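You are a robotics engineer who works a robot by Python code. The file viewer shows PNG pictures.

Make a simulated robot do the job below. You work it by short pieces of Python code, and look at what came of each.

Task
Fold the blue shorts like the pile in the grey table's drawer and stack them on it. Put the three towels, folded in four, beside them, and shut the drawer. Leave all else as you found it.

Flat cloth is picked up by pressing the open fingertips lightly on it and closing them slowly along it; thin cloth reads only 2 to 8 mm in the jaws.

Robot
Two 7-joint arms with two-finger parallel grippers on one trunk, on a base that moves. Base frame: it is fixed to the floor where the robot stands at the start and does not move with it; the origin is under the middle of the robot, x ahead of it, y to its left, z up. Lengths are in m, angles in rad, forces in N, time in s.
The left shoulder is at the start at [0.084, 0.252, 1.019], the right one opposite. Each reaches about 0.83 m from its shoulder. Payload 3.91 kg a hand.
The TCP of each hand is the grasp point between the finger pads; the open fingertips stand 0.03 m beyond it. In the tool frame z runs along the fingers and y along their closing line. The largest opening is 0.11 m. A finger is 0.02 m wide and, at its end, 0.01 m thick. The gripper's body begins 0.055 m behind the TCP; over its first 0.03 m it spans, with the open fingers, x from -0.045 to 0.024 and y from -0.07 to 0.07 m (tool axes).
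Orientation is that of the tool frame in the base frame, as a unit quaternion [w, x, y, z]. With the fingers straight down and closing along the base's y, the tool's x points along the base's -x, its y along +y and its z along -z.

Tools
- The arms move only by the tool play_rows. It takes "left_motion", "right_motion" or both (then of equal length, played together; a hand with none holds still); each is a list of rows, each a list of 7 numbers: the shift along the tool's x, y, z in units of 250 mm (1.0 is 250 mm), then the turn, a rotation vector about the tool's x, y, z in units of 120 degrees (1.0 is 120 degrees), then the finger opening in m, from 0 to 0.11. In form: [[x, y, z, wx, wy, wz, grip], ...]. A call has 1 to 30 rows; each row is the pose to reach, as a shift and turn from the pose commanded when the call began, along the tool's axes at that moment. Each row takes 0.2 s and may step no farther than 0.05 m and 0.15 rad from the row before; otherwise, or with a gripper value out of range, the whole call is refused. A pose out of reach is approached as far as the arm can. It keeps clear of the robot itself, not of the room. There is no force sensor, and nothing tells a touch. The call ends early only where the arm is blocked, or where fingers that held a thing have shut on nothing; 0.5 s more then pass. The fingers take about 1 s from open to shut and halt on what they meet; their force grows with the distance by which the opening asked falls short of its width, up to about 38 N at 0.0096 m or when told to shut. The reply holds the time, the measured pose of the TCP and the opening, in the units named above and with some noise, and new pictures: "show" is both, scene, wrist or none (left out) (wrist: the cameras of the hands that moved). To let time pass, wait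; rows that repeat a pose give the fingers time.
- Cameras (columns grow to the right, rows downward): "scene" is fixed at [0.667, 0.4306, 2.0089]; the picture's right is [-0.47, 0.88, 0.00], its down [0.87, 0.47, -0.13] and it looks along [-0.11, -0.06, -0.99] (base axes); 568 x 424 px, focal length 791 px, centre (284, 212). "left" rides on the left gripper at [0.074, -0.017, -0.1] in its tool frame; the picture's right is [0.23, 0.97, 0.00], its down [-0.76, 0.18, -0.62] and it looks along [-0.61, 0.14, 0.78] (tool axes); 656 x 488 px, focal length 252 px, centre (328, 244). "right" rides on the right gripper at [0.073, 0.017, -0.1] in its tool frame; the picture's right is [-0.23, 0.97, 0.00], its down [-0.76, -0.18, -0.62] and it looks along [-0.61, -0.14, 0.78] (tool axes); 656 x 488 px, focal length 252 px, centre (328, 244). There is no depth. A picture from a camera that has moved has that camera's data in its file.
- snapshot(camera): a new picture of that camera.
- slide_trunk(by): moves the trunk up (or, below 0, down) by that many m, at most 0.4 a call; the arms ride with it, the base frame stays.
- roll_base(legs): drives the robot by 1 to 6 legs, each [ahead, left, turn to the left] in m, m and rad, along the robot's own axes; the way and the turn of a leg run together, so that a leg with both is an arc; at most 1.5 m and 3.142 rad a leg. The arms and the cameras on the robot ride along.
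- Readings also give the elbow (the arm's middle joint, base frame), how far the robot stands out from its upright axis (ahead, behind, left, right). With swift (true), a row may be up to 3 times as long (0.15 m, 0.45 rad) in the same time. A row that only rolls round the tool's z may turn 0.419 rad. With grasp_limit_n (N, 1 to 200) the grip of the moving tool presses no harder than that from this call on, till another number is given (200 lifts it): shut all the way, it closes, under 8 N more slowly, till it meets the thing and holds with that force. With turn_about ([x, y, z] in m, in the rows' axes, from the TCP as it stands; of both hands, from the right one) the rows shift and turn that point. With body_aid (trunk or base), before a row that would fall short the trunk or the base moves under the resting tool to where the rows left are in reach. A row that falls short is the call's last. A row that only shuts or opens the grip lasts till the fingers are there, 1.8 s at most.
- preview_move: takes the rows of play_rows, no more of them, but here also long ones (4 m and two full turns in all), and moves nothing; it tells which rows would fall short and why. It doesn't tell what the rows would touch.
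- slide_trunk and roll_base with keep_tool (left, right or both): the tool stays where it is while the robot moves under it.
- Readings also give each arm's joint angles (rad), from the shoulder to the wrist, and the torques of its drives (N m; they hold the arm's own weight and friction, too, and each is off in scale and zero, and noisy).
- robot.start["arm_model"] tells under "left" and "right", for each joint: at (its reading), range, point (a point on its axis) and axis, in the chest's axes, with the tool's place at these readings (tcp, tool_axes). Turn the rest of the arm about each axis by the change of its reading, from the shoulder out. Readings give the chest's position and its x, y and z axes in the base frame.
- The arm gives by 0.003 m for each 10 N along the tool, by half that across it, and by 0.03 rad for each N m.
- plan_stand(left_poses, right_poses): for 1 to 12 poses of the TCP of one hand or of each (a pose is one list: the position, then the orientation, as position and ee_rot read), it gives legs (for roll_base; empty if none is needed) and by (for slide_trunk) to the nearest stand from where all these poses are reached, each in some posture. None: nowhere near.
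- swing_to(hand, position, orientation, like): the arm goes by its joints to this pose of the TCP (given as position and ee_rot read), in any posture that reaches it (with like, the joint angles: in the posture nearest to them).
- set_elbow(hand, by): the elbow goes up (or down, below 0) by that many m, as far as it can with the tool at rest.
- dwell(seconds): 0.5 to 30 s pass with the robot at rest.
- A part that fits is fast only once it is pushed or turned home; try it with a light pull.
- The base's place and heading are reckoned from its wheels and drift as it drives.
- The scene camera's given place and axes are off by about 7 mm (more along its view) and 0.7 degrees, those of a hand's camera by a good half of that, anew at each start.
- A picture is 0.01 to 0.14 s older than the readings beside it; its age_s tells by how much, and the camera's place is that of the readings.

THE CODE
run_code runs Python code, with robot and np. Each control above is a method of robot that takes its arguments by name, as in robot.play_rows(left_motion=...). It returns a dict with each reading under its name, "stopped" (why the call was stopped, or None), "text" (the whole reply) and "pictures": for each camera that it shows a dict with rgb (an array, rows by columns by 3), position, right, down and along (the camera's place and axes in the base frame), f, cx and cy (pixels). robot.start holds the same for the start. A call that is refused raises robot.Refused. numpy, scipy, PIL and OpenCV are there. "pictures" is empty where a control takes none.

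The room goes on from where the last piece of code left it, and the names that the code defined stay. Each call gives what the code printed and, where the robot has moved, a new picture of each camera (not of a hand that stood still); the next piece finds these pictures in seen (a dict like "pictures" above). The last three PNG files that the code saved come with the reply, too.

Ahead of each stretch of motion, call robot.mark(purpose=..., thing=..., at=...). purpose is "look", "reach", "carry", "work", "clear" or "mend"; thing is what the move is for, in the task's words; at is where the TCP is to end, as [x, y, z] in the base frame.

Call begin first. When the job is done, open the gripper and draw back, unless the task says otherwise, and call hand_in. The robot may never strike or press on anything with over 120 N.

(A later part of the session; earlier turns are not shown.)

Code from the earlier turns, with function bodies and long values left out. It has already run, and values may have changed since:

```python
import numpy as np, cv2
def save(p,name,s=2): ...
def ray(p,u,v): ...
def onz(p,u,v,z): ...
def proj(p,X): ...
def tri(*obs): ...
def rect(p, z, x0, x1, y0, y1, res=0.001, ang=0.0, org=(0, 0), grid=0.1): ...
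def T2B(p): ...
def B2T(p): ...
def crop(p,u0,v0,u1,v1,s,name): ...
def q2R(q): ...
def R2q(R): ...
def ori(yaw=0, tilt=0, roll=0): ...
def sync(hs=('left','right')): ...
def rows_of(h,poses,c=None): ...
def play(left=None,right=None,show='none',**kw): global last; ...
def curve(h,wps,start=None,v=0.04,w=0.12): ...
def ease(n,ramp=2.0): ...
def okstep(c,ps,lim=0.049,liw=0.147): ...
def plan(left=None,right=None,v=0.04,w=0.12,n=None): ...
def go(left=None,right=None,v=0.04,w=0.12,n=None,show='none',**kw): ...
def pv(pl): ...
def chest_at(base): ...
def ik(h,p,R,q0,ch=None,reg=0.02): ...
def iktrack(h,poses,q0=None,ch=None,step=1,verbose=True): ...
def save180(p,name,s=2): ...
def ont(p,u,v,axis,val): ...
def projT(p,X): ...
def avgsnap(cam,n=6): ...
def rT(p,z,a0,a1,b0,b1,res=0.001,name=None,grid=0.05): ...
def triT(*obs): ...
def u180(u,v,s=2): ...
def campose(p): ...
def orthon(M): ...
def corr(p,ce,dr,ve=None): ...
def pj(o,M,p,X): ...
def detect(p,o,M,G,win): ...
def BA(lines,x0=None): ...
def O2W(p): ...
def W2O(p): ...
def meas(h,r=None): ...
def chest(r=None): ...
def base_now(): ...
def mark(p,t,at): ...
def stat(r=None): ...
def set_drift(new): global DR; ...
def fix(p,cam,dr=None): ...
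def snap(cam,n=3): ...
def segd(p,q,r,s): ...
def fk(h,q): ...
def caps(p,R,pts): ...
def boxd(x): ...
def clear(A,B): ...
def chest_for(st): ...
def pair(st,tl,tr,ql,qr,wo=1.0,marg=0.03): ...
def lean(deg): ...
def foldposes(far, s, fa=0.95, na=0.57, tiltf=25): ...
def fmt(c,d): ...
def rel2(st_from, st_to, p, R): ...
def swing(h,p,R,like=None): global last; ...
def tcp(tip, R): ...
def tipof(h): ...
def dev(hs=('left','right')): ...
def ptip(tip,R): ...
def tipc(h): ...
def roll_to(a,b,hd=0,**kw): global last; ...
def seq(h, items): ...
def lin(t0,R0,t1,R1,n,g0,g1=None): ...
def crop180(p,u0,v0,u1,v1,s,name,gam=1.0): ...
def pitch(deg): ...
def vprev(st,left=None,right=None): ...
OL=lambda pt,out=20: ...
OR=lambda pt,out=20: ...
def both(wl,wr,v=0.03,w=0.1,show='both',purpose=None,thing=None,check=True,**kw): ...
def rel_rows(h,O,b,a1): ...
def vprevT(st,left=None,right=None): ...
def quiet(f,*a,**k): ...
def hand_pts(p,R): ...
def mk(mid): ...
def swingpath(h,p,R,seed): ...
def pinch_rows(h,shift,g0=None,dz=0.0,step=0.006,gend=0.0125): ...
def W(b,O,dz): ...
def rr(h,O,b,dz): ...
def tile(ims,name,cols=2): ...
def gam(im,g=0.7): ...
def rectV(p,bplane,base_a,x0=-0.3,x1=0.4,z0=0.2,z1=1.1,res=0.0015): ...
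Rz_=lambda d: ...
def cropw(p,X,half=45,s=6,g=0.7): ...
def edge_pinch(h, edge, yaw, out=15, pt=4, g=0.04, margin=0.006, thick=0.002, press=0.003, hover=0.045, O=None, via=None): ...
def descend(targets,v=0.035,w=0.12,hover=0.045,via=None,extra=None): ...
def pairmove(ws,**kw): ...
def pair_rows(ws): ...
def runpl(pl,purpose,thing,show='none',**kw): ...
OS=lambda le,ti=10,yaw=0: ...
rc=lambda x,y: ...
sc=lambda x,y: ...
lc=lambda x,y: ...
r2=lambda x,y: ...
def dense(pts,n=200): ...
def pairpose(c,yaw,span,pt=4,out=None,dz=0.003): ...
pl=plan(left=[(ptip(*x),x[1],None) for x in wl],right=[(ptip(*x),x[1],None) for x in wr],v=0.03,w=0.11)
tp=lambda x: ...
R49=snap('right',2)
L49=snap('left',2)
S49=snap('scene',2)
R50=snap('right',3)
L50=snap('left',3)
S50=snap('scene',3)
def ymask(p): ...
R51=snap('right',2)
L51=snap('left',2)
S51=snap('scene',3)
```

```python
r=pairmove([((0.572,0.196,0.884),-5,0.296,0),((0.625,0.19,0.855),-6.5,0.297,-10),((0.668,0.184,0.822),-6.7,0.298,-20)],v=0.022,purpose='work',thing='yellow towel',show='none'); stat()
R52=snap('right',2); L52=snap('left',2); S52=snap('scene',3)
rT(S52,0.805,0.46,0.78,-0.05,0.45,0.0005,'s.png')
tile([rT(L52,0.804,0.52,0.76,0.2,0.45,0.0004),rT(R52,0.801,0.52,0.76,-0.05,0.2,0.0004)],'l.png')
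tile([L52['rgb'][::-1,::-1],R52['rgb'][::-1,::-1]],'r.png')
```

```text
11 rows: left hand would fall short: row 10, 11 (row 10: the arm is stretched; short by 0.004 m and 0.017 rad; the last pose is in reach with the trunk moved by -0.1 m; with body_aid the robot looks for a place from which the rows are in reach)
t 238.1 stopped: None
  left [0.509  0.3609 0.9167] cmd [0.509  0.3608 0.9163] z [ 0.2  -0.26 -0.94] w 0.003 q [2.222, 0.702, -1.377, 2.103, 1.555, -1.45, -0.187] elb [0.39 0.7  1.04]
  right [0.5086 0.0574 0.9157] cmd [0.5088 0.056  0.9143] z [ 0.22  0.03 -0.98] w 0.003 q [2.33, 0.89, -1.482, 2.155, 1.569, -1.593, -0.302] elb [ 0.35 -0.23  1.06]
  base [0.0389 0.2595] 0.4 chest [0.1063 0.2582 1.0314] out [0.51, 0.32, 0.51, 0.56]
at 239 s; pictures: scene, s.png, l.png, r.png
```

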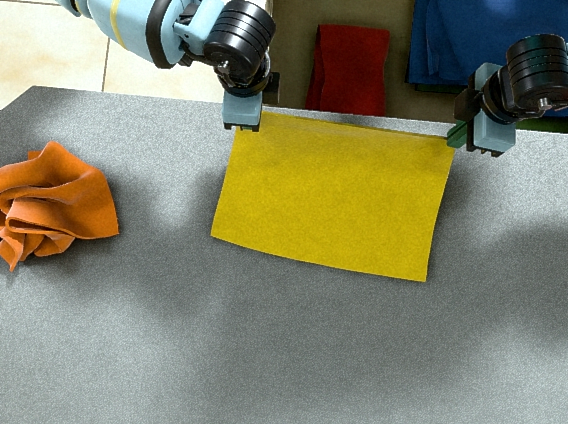

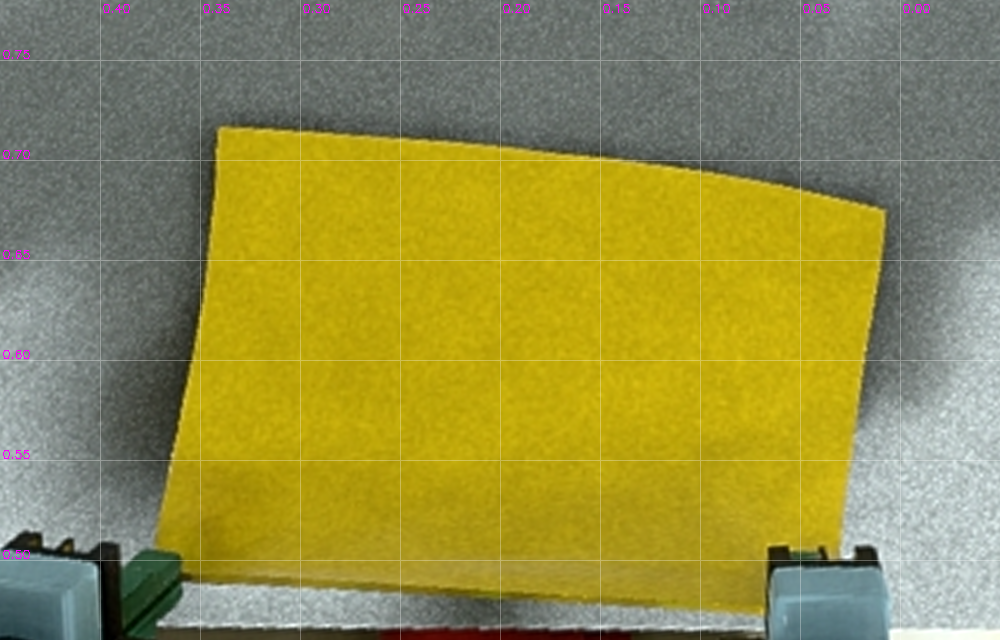

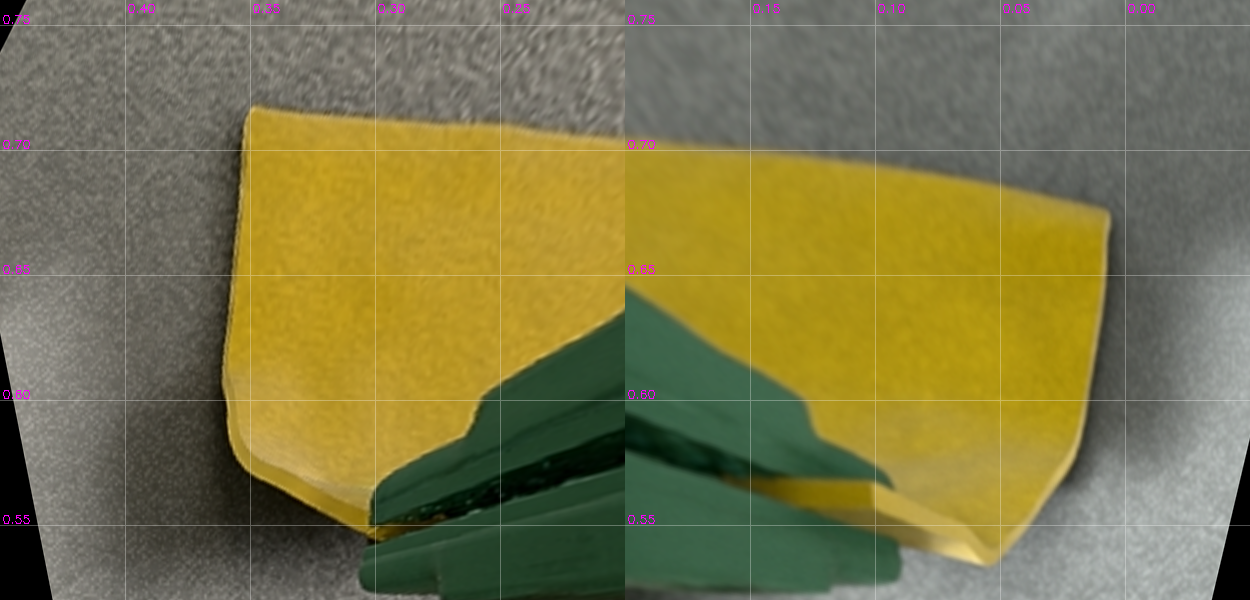

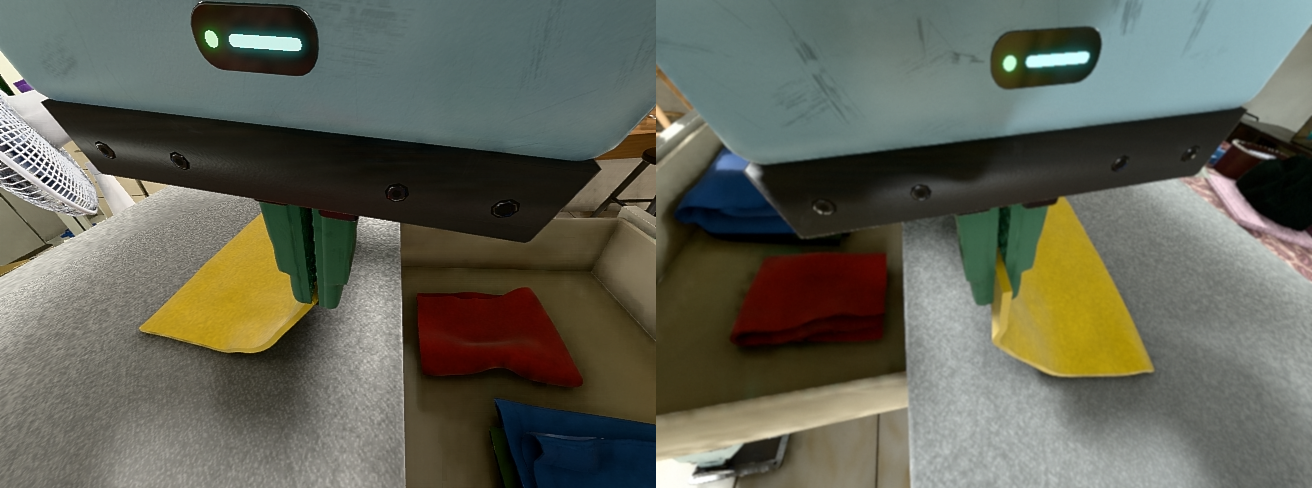

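```python
r=pairmove([((0.572,0.196,0.884),-5,0.296,2),((0.625,0.19,0.855),-6.5,0.297,-7),((0.668,0.184,0.822),-6.7,0.298,-14)],v=0.022,purpose='work',thing='yellow towel',show='none'); stat()
R52=snap('right',2); L52=snap('left',2); S52=snap('scene',3)
rT(S52,0.805,0.46,0.78,-0.05,0.45,0.0005,'s.png')
tile([rT(L52,0.804,0.52,0.76,0.2,0.45,0.0004),rT(R52,0.801,0.52,0.76,-0.05,0.2,0.0004)],'l.png')
tile([L52['rgb'][::-1,::-1],R52['rgb'][::-1,::-1]],'r.png')
```

```text
11 rows: every row is in reach
t 241.2 stopped: None
  left [0.6926 0.3384 0.8545] cmd [0.6933 0.3389 0.8531] z [-0.26 -0.23 -0.94] w 0.0026 q [2.152, 0.037, -1.41, 0.511, 1.756, -1.758, -1.15] elb [0.46 0.49 1.02]
  right [0.6572 0.0357 0.8527] cmd [0.6577 0.0341 0.8511] z [-0.23  0.06 -0.97] w 0.003 q [2.199, 0.496, -1.567, 1.093, 1.768, -1.747, -0.829] elb [ 0.43 -0.12  1.03]
  base [0.0388 0.2595] 0.4 chest [0.1055 0.2581 1.0326] out [0.76, 0.32, 0.31, 0.45]
at 241 s; pictures: scene, right, left, s.png, l.png, r.png
```

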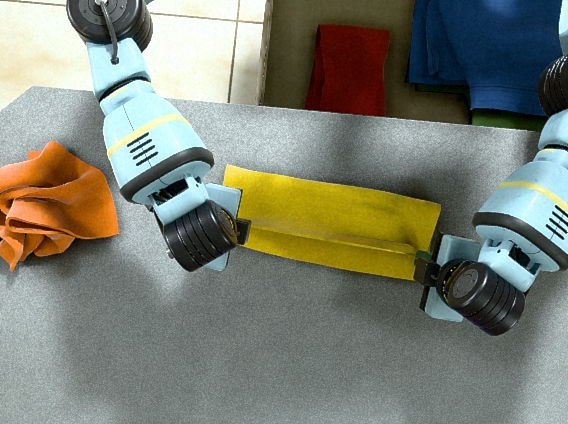

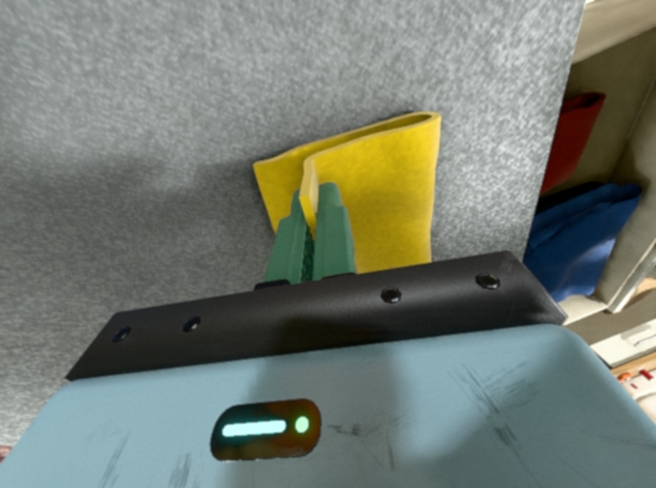

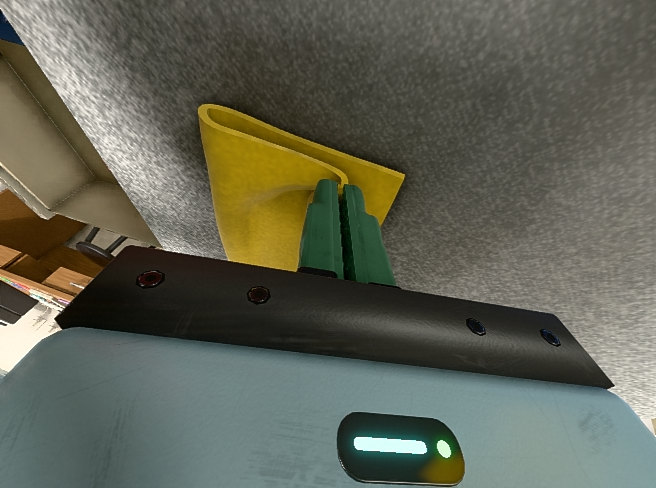

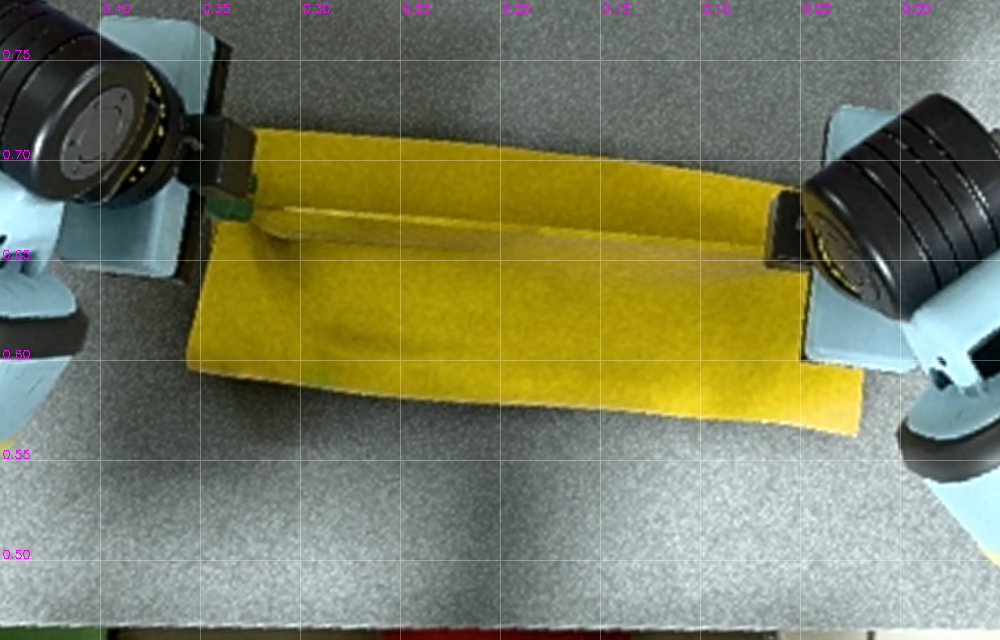

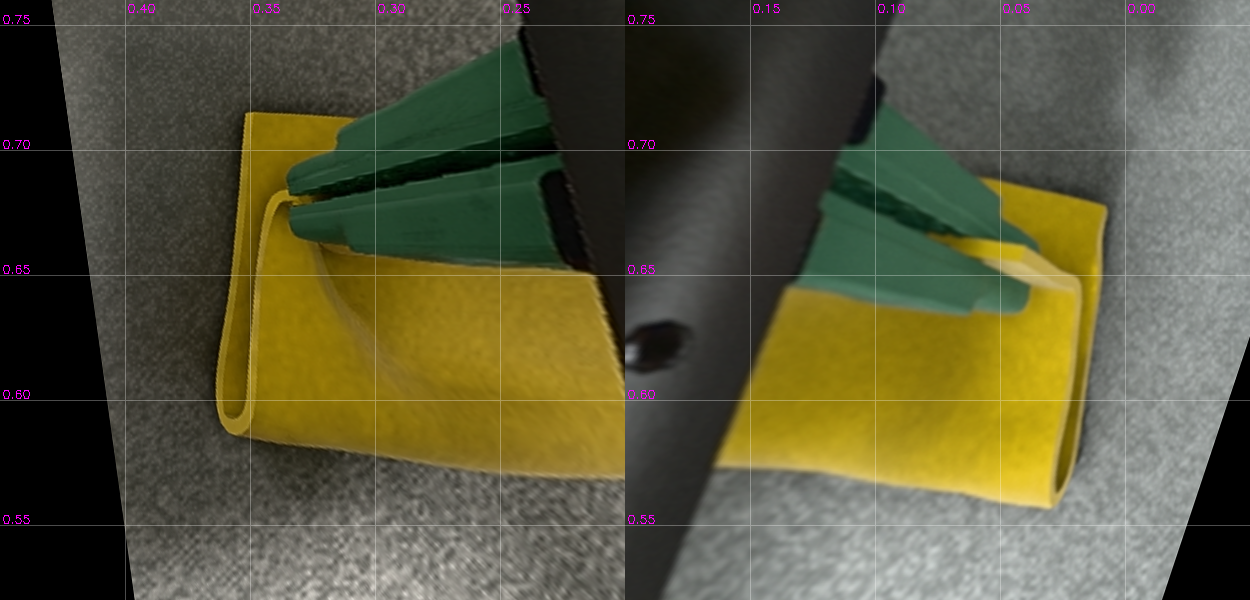

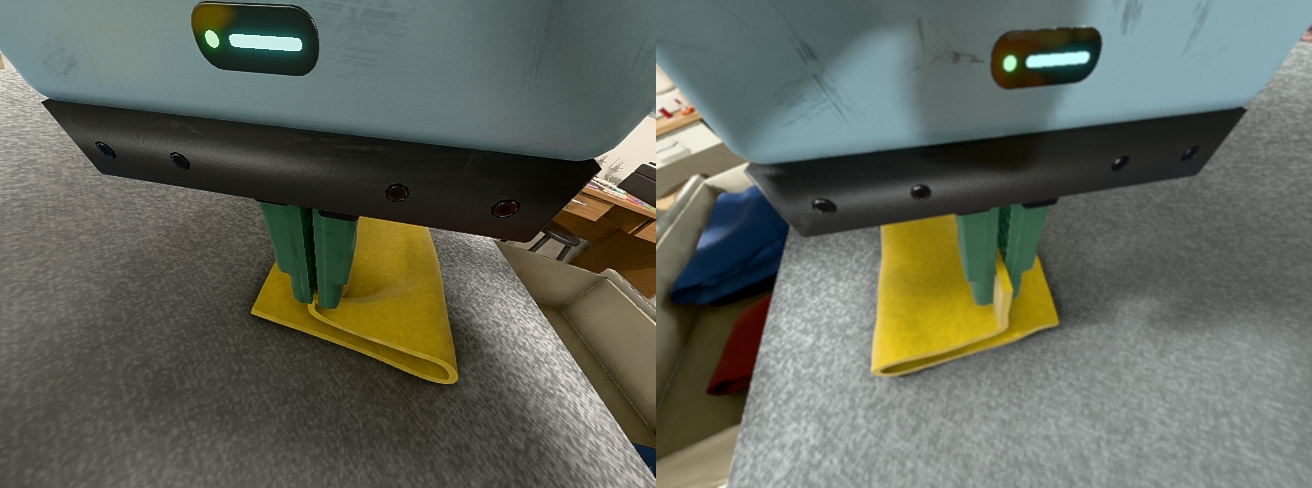

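```python
yw=-6.7; f=np.array([np.cos(np.radians(yw)),np.sin(np.radians(yw)),0]); c0=np.array([0.668,0.184,0])
Z=lambda d,z:c0+f*d+[0,0,z]
r=runpl(pair_rows([(Z(0.001,0.817),yw,0.298,-13,0,1),(Z(0.003,0.815),yw,0.298,-11,0.022,2),(Z(0.052,0.813),yw,0.298,8,0.022,5),(Z(0.055,0.875),yw,0.31,12,0.03,3)]),'clear','yellow towel'); stat()
R53=snap('right',2); L53=snap('left',2); S53=snap('scene',3)
rT(S53,0.805,0.46,0.78,-0.05,0.45,0.0005,'s.png')
tile([rT(L53,0.808,0.52,0.76,0.15,0.40,0.0004),rT(R53,0.805,0.52,0.76,-0.05,0.2,0.0004)],'l.png')
tile([L53['rgb'][::-1,::-1],R53['rgb'][::-1,::-1]],'r.png')
```

```text
11 rows: every row is in reach
t 243.8 stopped: None
  left [0.7356 0.3397 0.9069] cmd [0.7356 0.3399 0.9063] z [ 0.17 -0.28 -0.95] w 0.0296 q [2.227, 0.248, -1.435, 0.946, 1.63, -1.408, -1.021] elb [0.45 0.56 1.04]
  right [0.6976 0.024  0.9065] cmd [0.6982 0.0233 0.9043] z [ 0.21  0.01 -0.98] w 0.03 q [2.302, 0.613, -1.56, 1.339, 1.517, -1.51, -0.726] elb [ 0.41 -0.16  1.06]
  base [0.0388 0.2595] 0.4 chest [0.1059 0.2578 1.0319] out [0.74, 0.32, 0.38, 0.49]
at 244 s; pictures: scene, right, left, s.png, l.png, r.png
```

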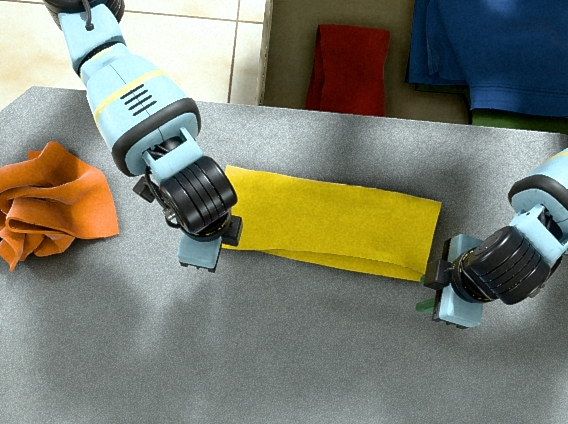

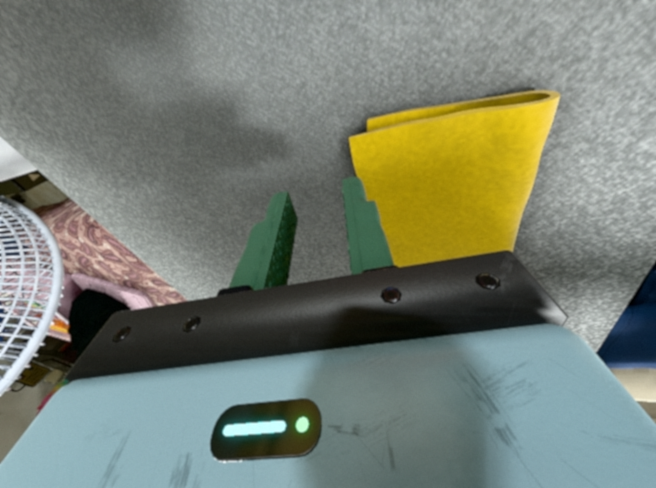

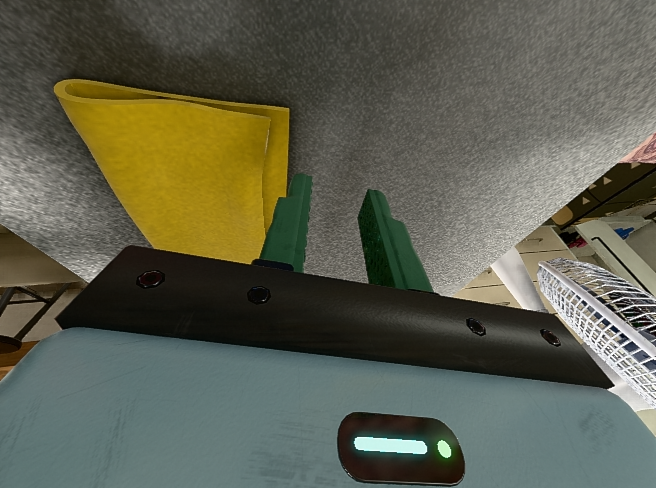

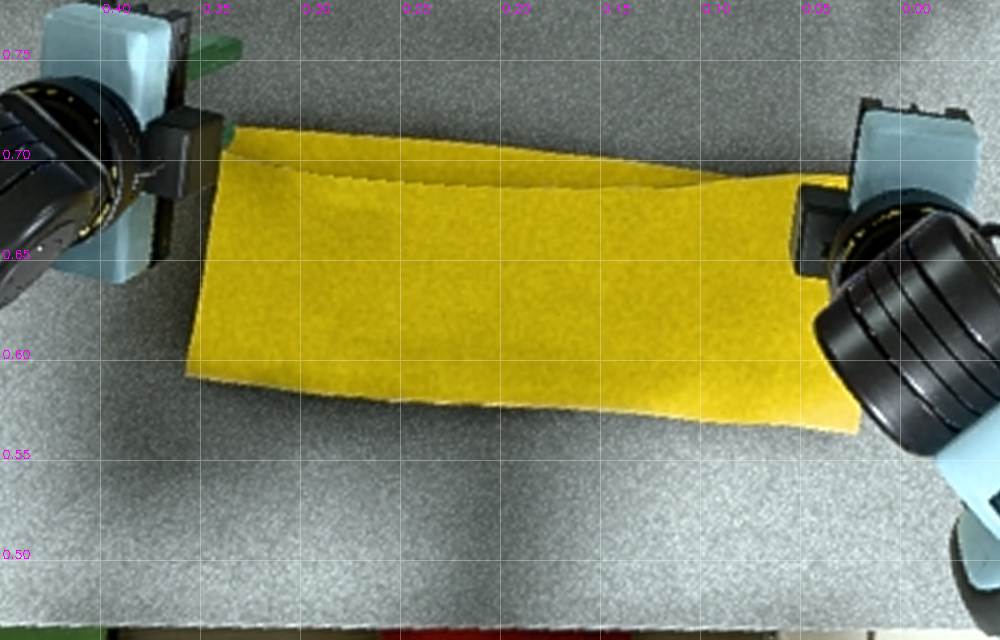

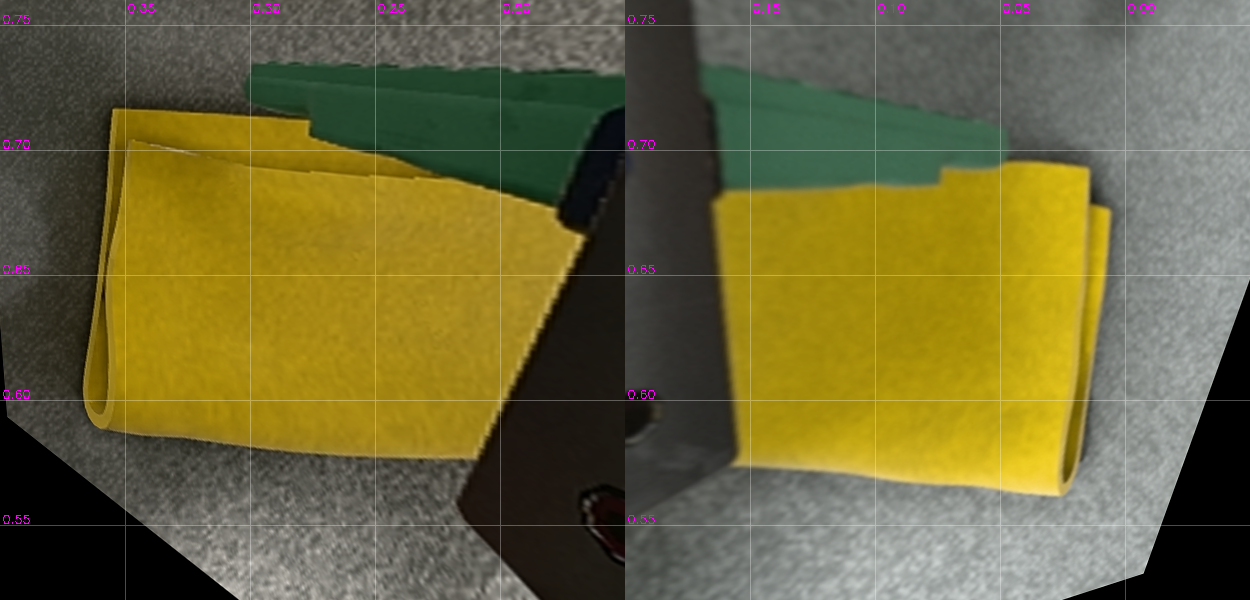

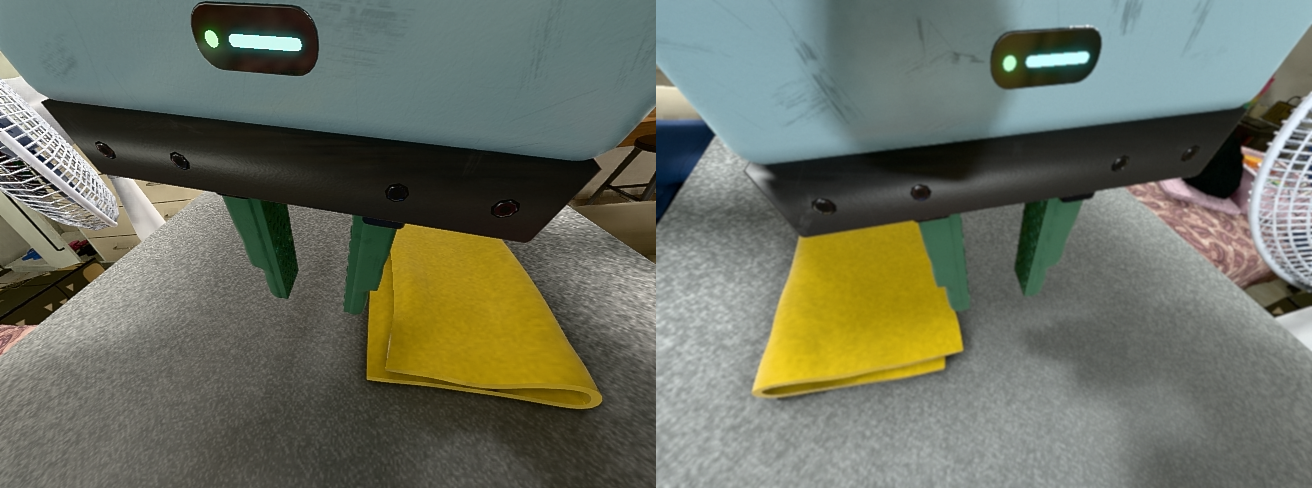

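```python
Oe=OS(-8,14,-6)
p,R,n=edge_pinch('right',(0.652,0.353),-96,g=0.045,thick=0.004,O=Oe); print(p)
pl=plan(right=[(np.array([0.68,0.20,0.91]),ori(40,15,0),0.045),(p+[0,0,0.035],R,0.045)],left=[(np.array([0.70,0.50,0.96]),ori(-80,18,0),0.03),(np.array([0.62,0.60,1.0]),ori(-75,20,0),0.04)],v=0.035,w=0.13)
print(robot.preview_move(right_motion=rows_of('right',[(p+[0,0,0.035],R,0.045),(p,R,0.045)]))['text'])
print(min(np.linalg.norm(a[0]-b[0]) for a,b in zip(pl['left'],pl['right'])))
r=runpl({'right':pl['right'],'left':pl['left']},'reach','yellow towel'); stat()
R54=snap('right',3); rT(R54,0.803,0.55,0.76,0.2,0.42,0.0003,'r.png',grid=0.02)
```

```text
[0.6435 0.3414 0.8292]
right hand would fall short: row 1 (row 1: the arm would meet the other arm; short by 0.014 m and 0.07 rad; another posture of the arm reaches the last pose; with body_aid the robot looks for a place from which the rows are in reach)
0.2811120667803415
14 rows: every row is in reach
t 247.0 stopped: None
  left [0.6197 0.6004 1.    ] cmd [0.62 0.6  1.  ] z [ 0.09 -0.33 -0.94] w 0.0396 q [2.321, 0.946, -1.307, 1.4, 1.852, -1.717, -0.775] elb [0.34 0.76 1.06]
  right [0.6431 0.3424 0.8654] cmd [0.6435 0.3414 0.8642] z [ 0.23 -0.16 -0.96] w 0.0451 q [2.272, -0.223, -1.651, 0.897, 1.431, -1.6, 1.21] elb [0.44 0.11 1.05]
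  base [0.0389 0.2595] 0.4 chest [0.1059 0.2581 1.0327] out [0.64, 0.32, 0.57, 0.32]
at 247 s; pictures: scene, right, left, r.png
```

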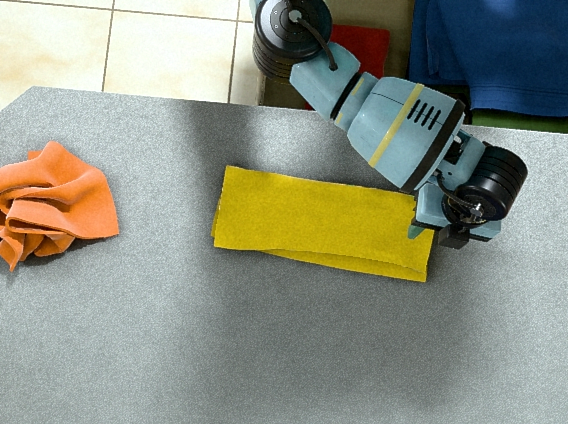

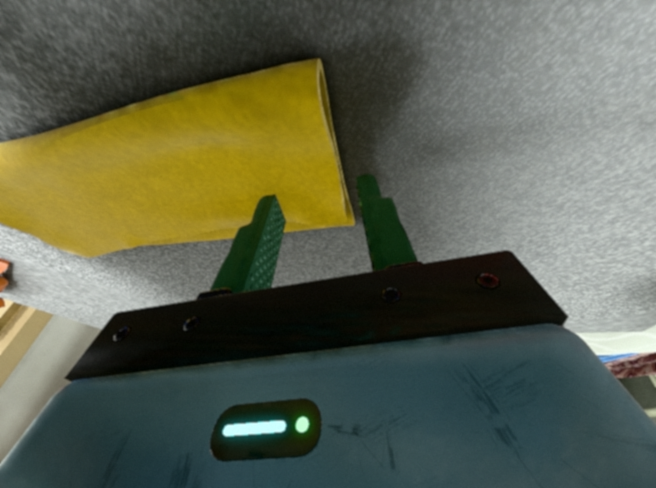

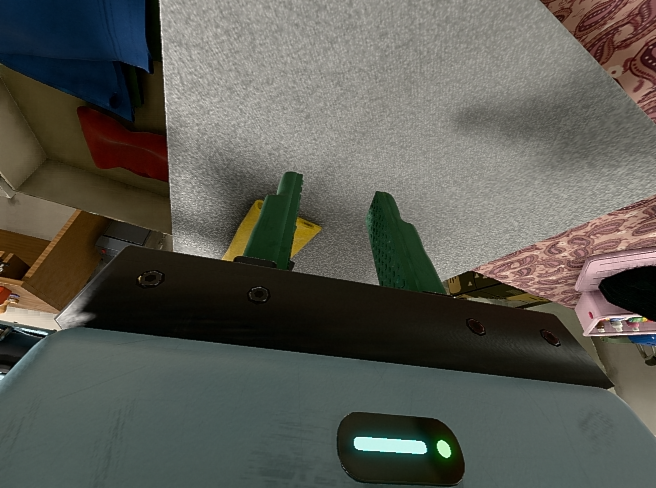

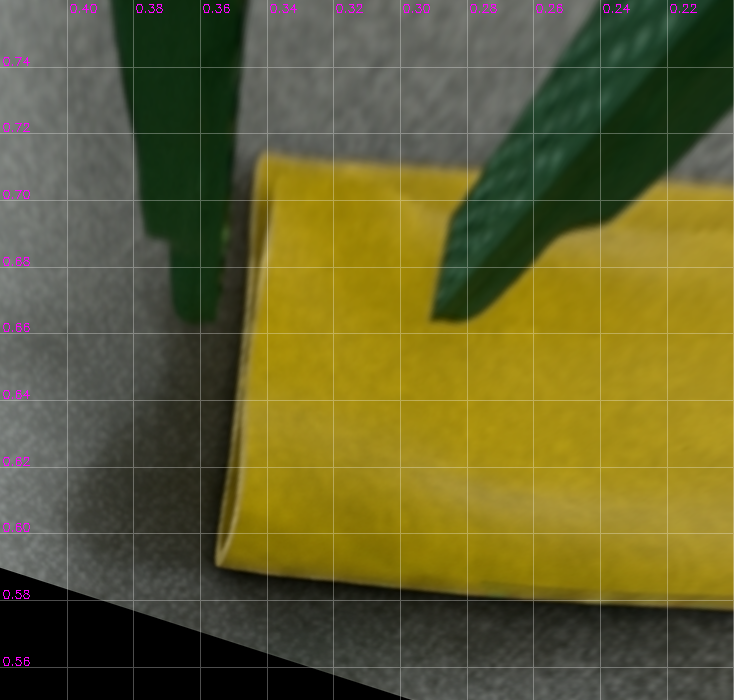

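```python
p,R,n=edge_pinch('right',(0.651,0.349),-96,g=0.045,thick=0.004,O=Oe)
rows=[(p+[0,0,z],R,0.045) for z in (0.022,0.012,0.006,0.002,0)]
r=runpl({'right':rows},'reach','yellow towel'); dev(('right',))
r=play(right=pinch_rows('right',n*0.012)); dev(('right',))
R55=snap('right',2); save180(R55,'r.png')
```

```text
5 rows: every row is in reach
right tip [0.6487 0.3334 0.8021] dev mm [-0.6  0.9  3.6] rot [-0.    -0.002 -0.003] w 0.0451 tq [14.48, 0.99, 5.53, -0.37, -0.26, 0.14, -0.04]
right tip [0.6483 0.3227 0.8023] dev mm [0.2 2.1 3.8] rot [-0.002 -0.001 -0.001] w 0.0081 tq [15.28, 2.0, 4.95, -1.08, -0.19, -0.36, -0.02]
at 250 s; pictures: scene, right, r.png
```

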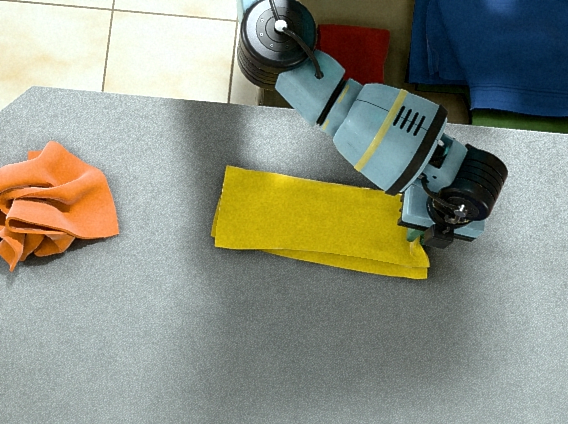

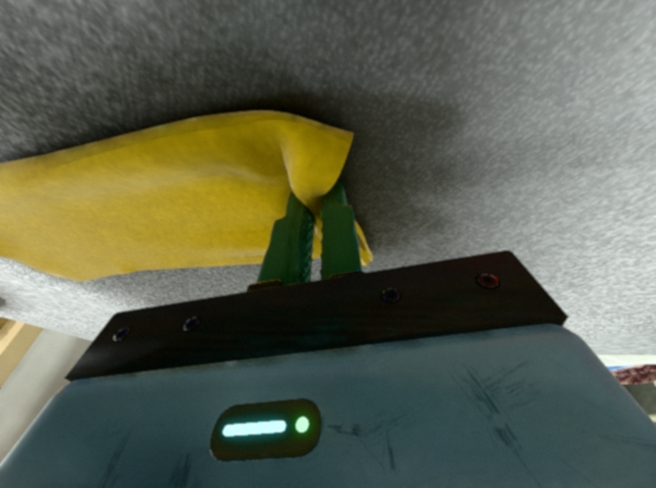

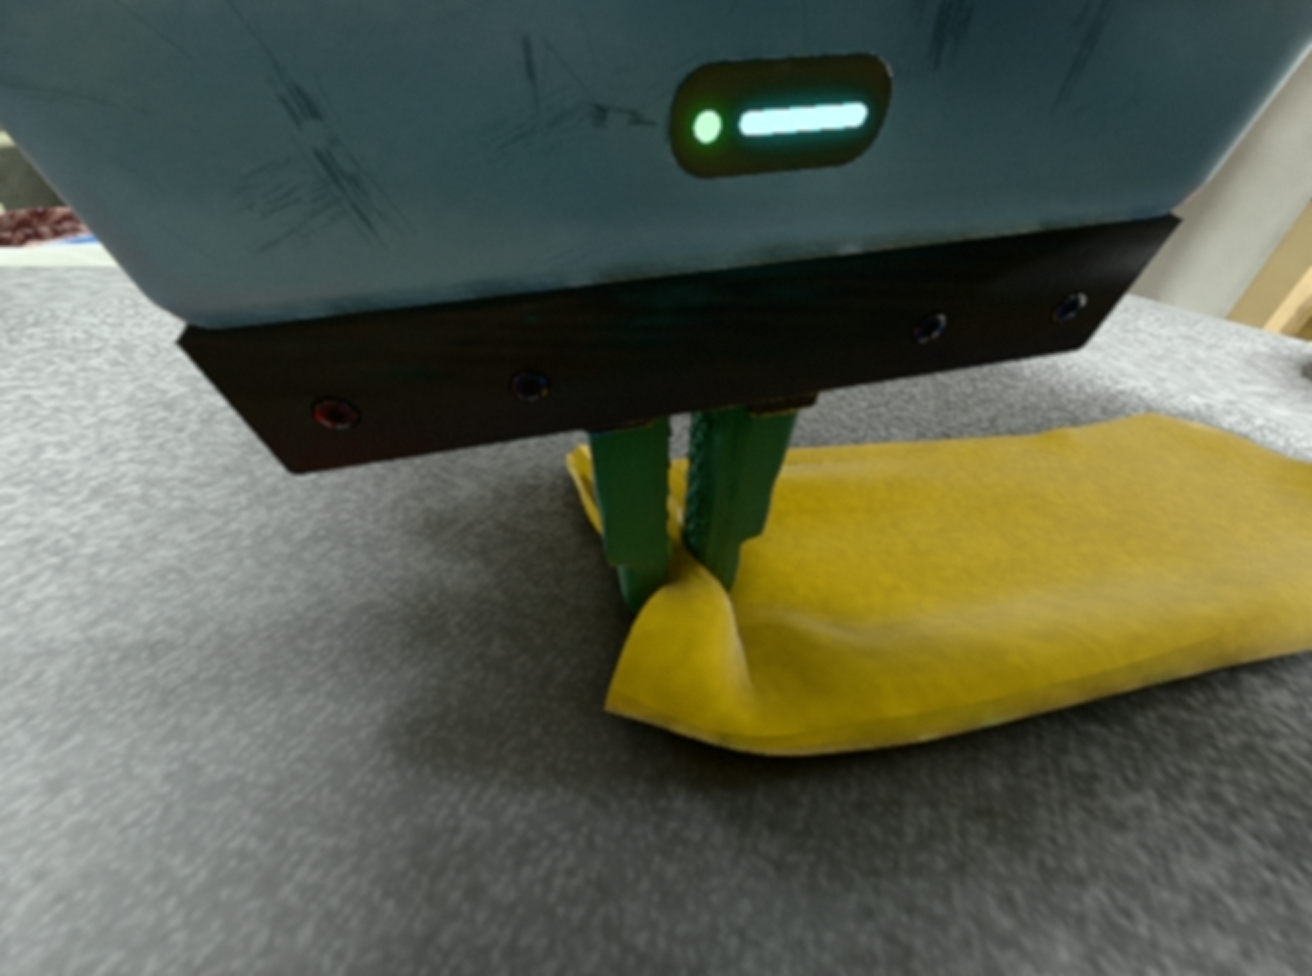

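```python
A=lambda b:0.626+(b-0.016)*(0.651-0.626)/(0.349-0.016)
r=both(None,[((A(0.285),0.285,0.86),OS(-2,12,-6)),((A(0.19),0.19,0.93),OS(12,12,-6))],v=0.025,w=0.1,purpose='work',thing='yellow towel',show='none'); stat()
R56=snap('right',2); S56=snap('scene',2); L56=snap('left',2); save180(R56,'r.png'); rT(S56,0.805,0.46,0.78,-0.05,0.45,0.0005,'s.png'); crop180(L56,200,130,400,290,5,'l.png')
```

```text
10 rows: every row is in reach
t 252.3 stopped: None
  left [0.6195 0.6002 0.9997] cmd [0.62 0.6  1.  ] z [ 0.09 -0.33 -0.94] w 0.0396 q [2.323, 0.946, -1.307, 1.4, 1.854, -1.721, -0.775] elb [0.34 0.76 1.06]
  right [0.6315 0.1856 0.9595] cmd [0.6322 0.1846 0.9587] z [ 0.23  0.18 -0.96] w 0.0074 q [2.34, 0.438, -1.445, 1.539, 1.587, -1.506, 1.246] elb [ 0.43 -0.11  1.08]
  base [0.0389 0.2595] 0.4 chest [0.1062 0.2579 1.0317] out [0.64, 0.32, 0.57, 0.44]
at 253 s; pictures: scene, right, r.png, s.png, l.png
```

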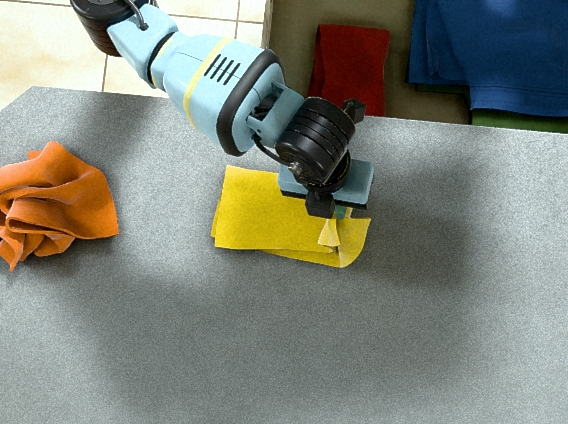

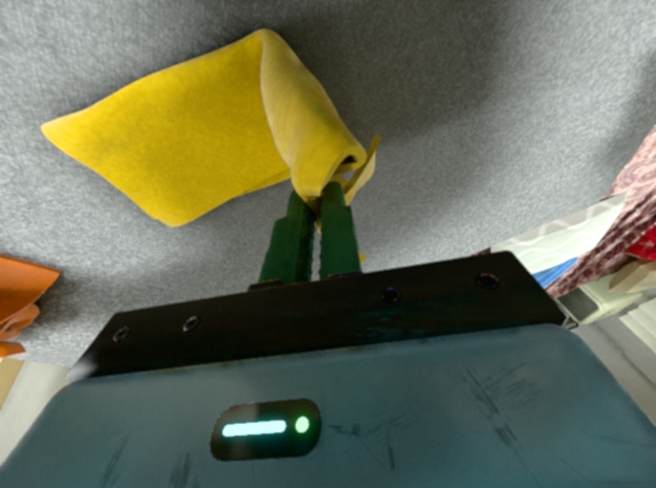

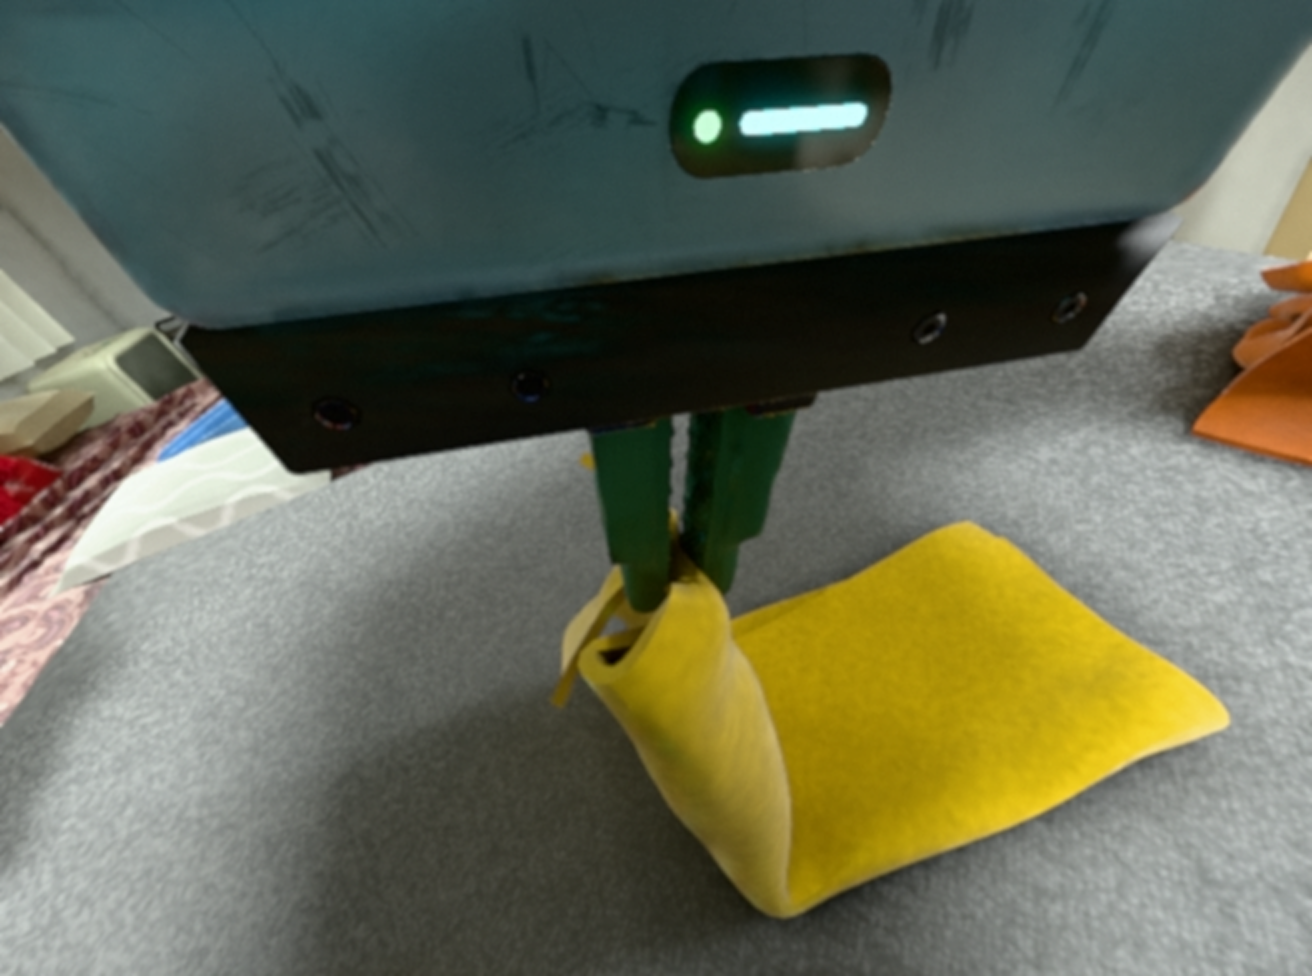

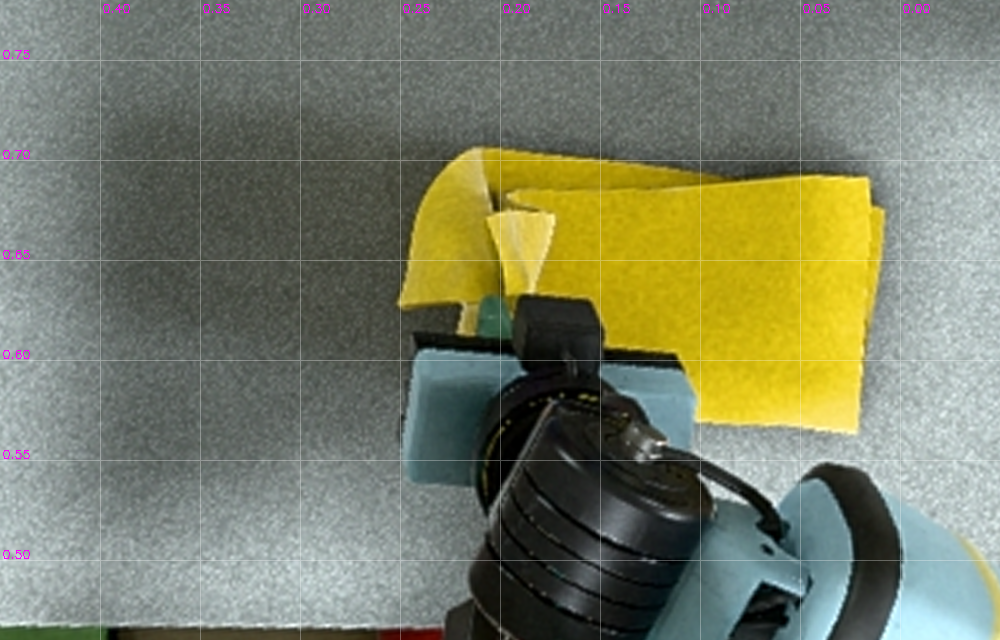

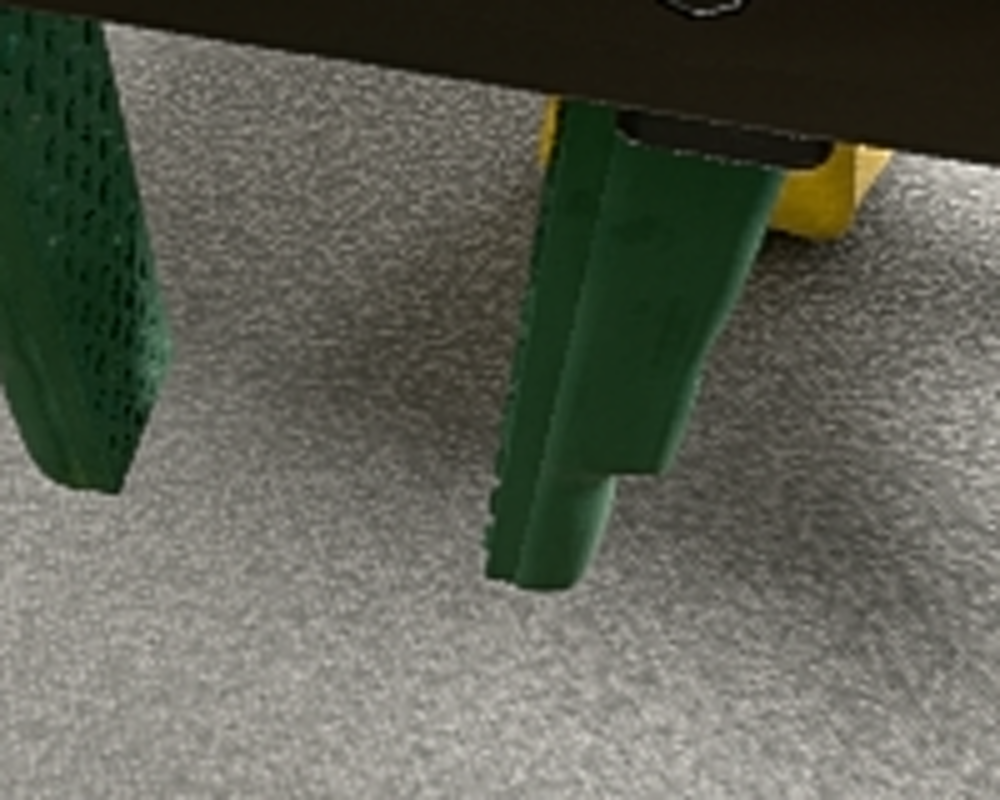

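```python
u,v=projT(S56,np.array([0.627,0.251,0.805]))[:2]
print(triT((R56,378,136),(S56,u,v)))
crop180(R56,250,20,400,270,4,'r.png',0.8); crop(S56,290,170,400,280,8,'s.png')
```

```text
(array([0.6381, 0.2428, 0.8939]), [0.0001, 0.0001])
at 253 s; pictures: r.png, s.png
```

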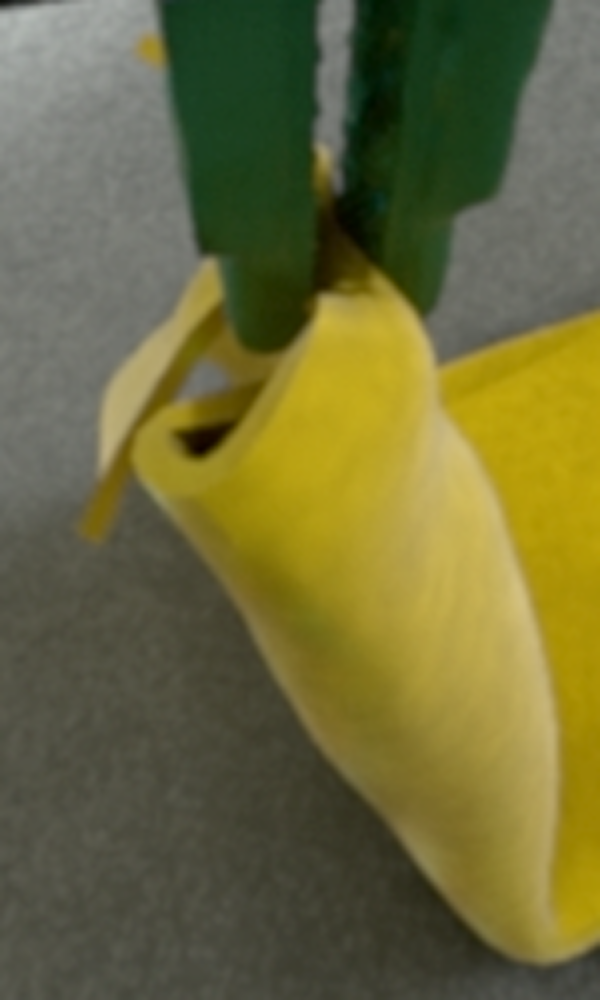

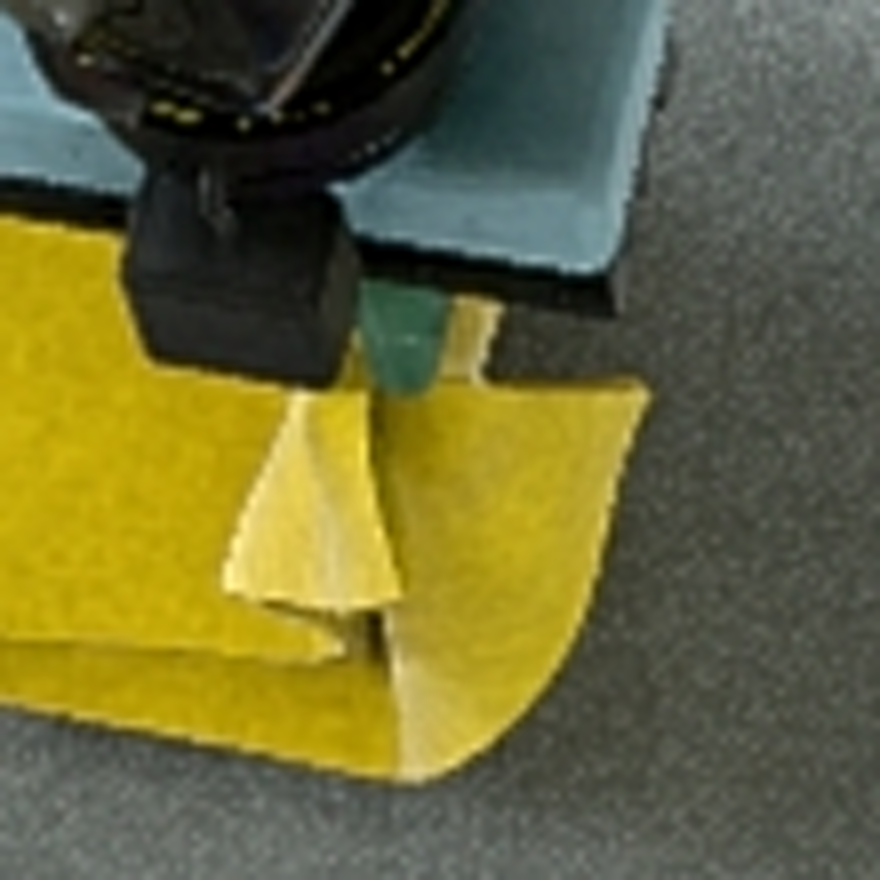

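```python
r=both(None,[((A(0.12),0.12,0.888),OS(34,10,-6)),((A(0.064),0.064,0.834),OS(48,8,-6))],v=0.022,w=0.1,purpose='work',thing='yellow towel',show='none'); stat()
R57=snap('right',2); S57=snap('scene',2); save180(R57,'r.png'); rT(S57,0.81,0.5,0.76,-0.05,0.27,0.0004,'s.png')
```

```text
10 rows: every row is in reach
t 255.4 stopped: None
  left [0.6196 0.6001 1.    ] cmd [0.62 0.6  1.  ] z [ 0.09 -0.33 -0.94] w 0.0396 q [2.323, 0.944, -1.306, 1.398, 1.854, -1.721, -0.775] elb [0.34 0.76 1.06]
  right [0.6227 0.0435 0.8552] cmd [0.6231 0.0425 0.8539] z [ 0.22  0.72 -0.66] w 0.0067 q [1.822, 0.991, -1.204, 1.688, 1.941, -0.99, 0.679] elb [ 0.32 -0.26  0.96]
  base [0.0389 0.2595] 0.4 chest [0.1062 0.2579 1.0315] out [0.64, 0.32, 0.57, 0.59]
at 255 s; pictures: scene, right, r.png, s.png
```

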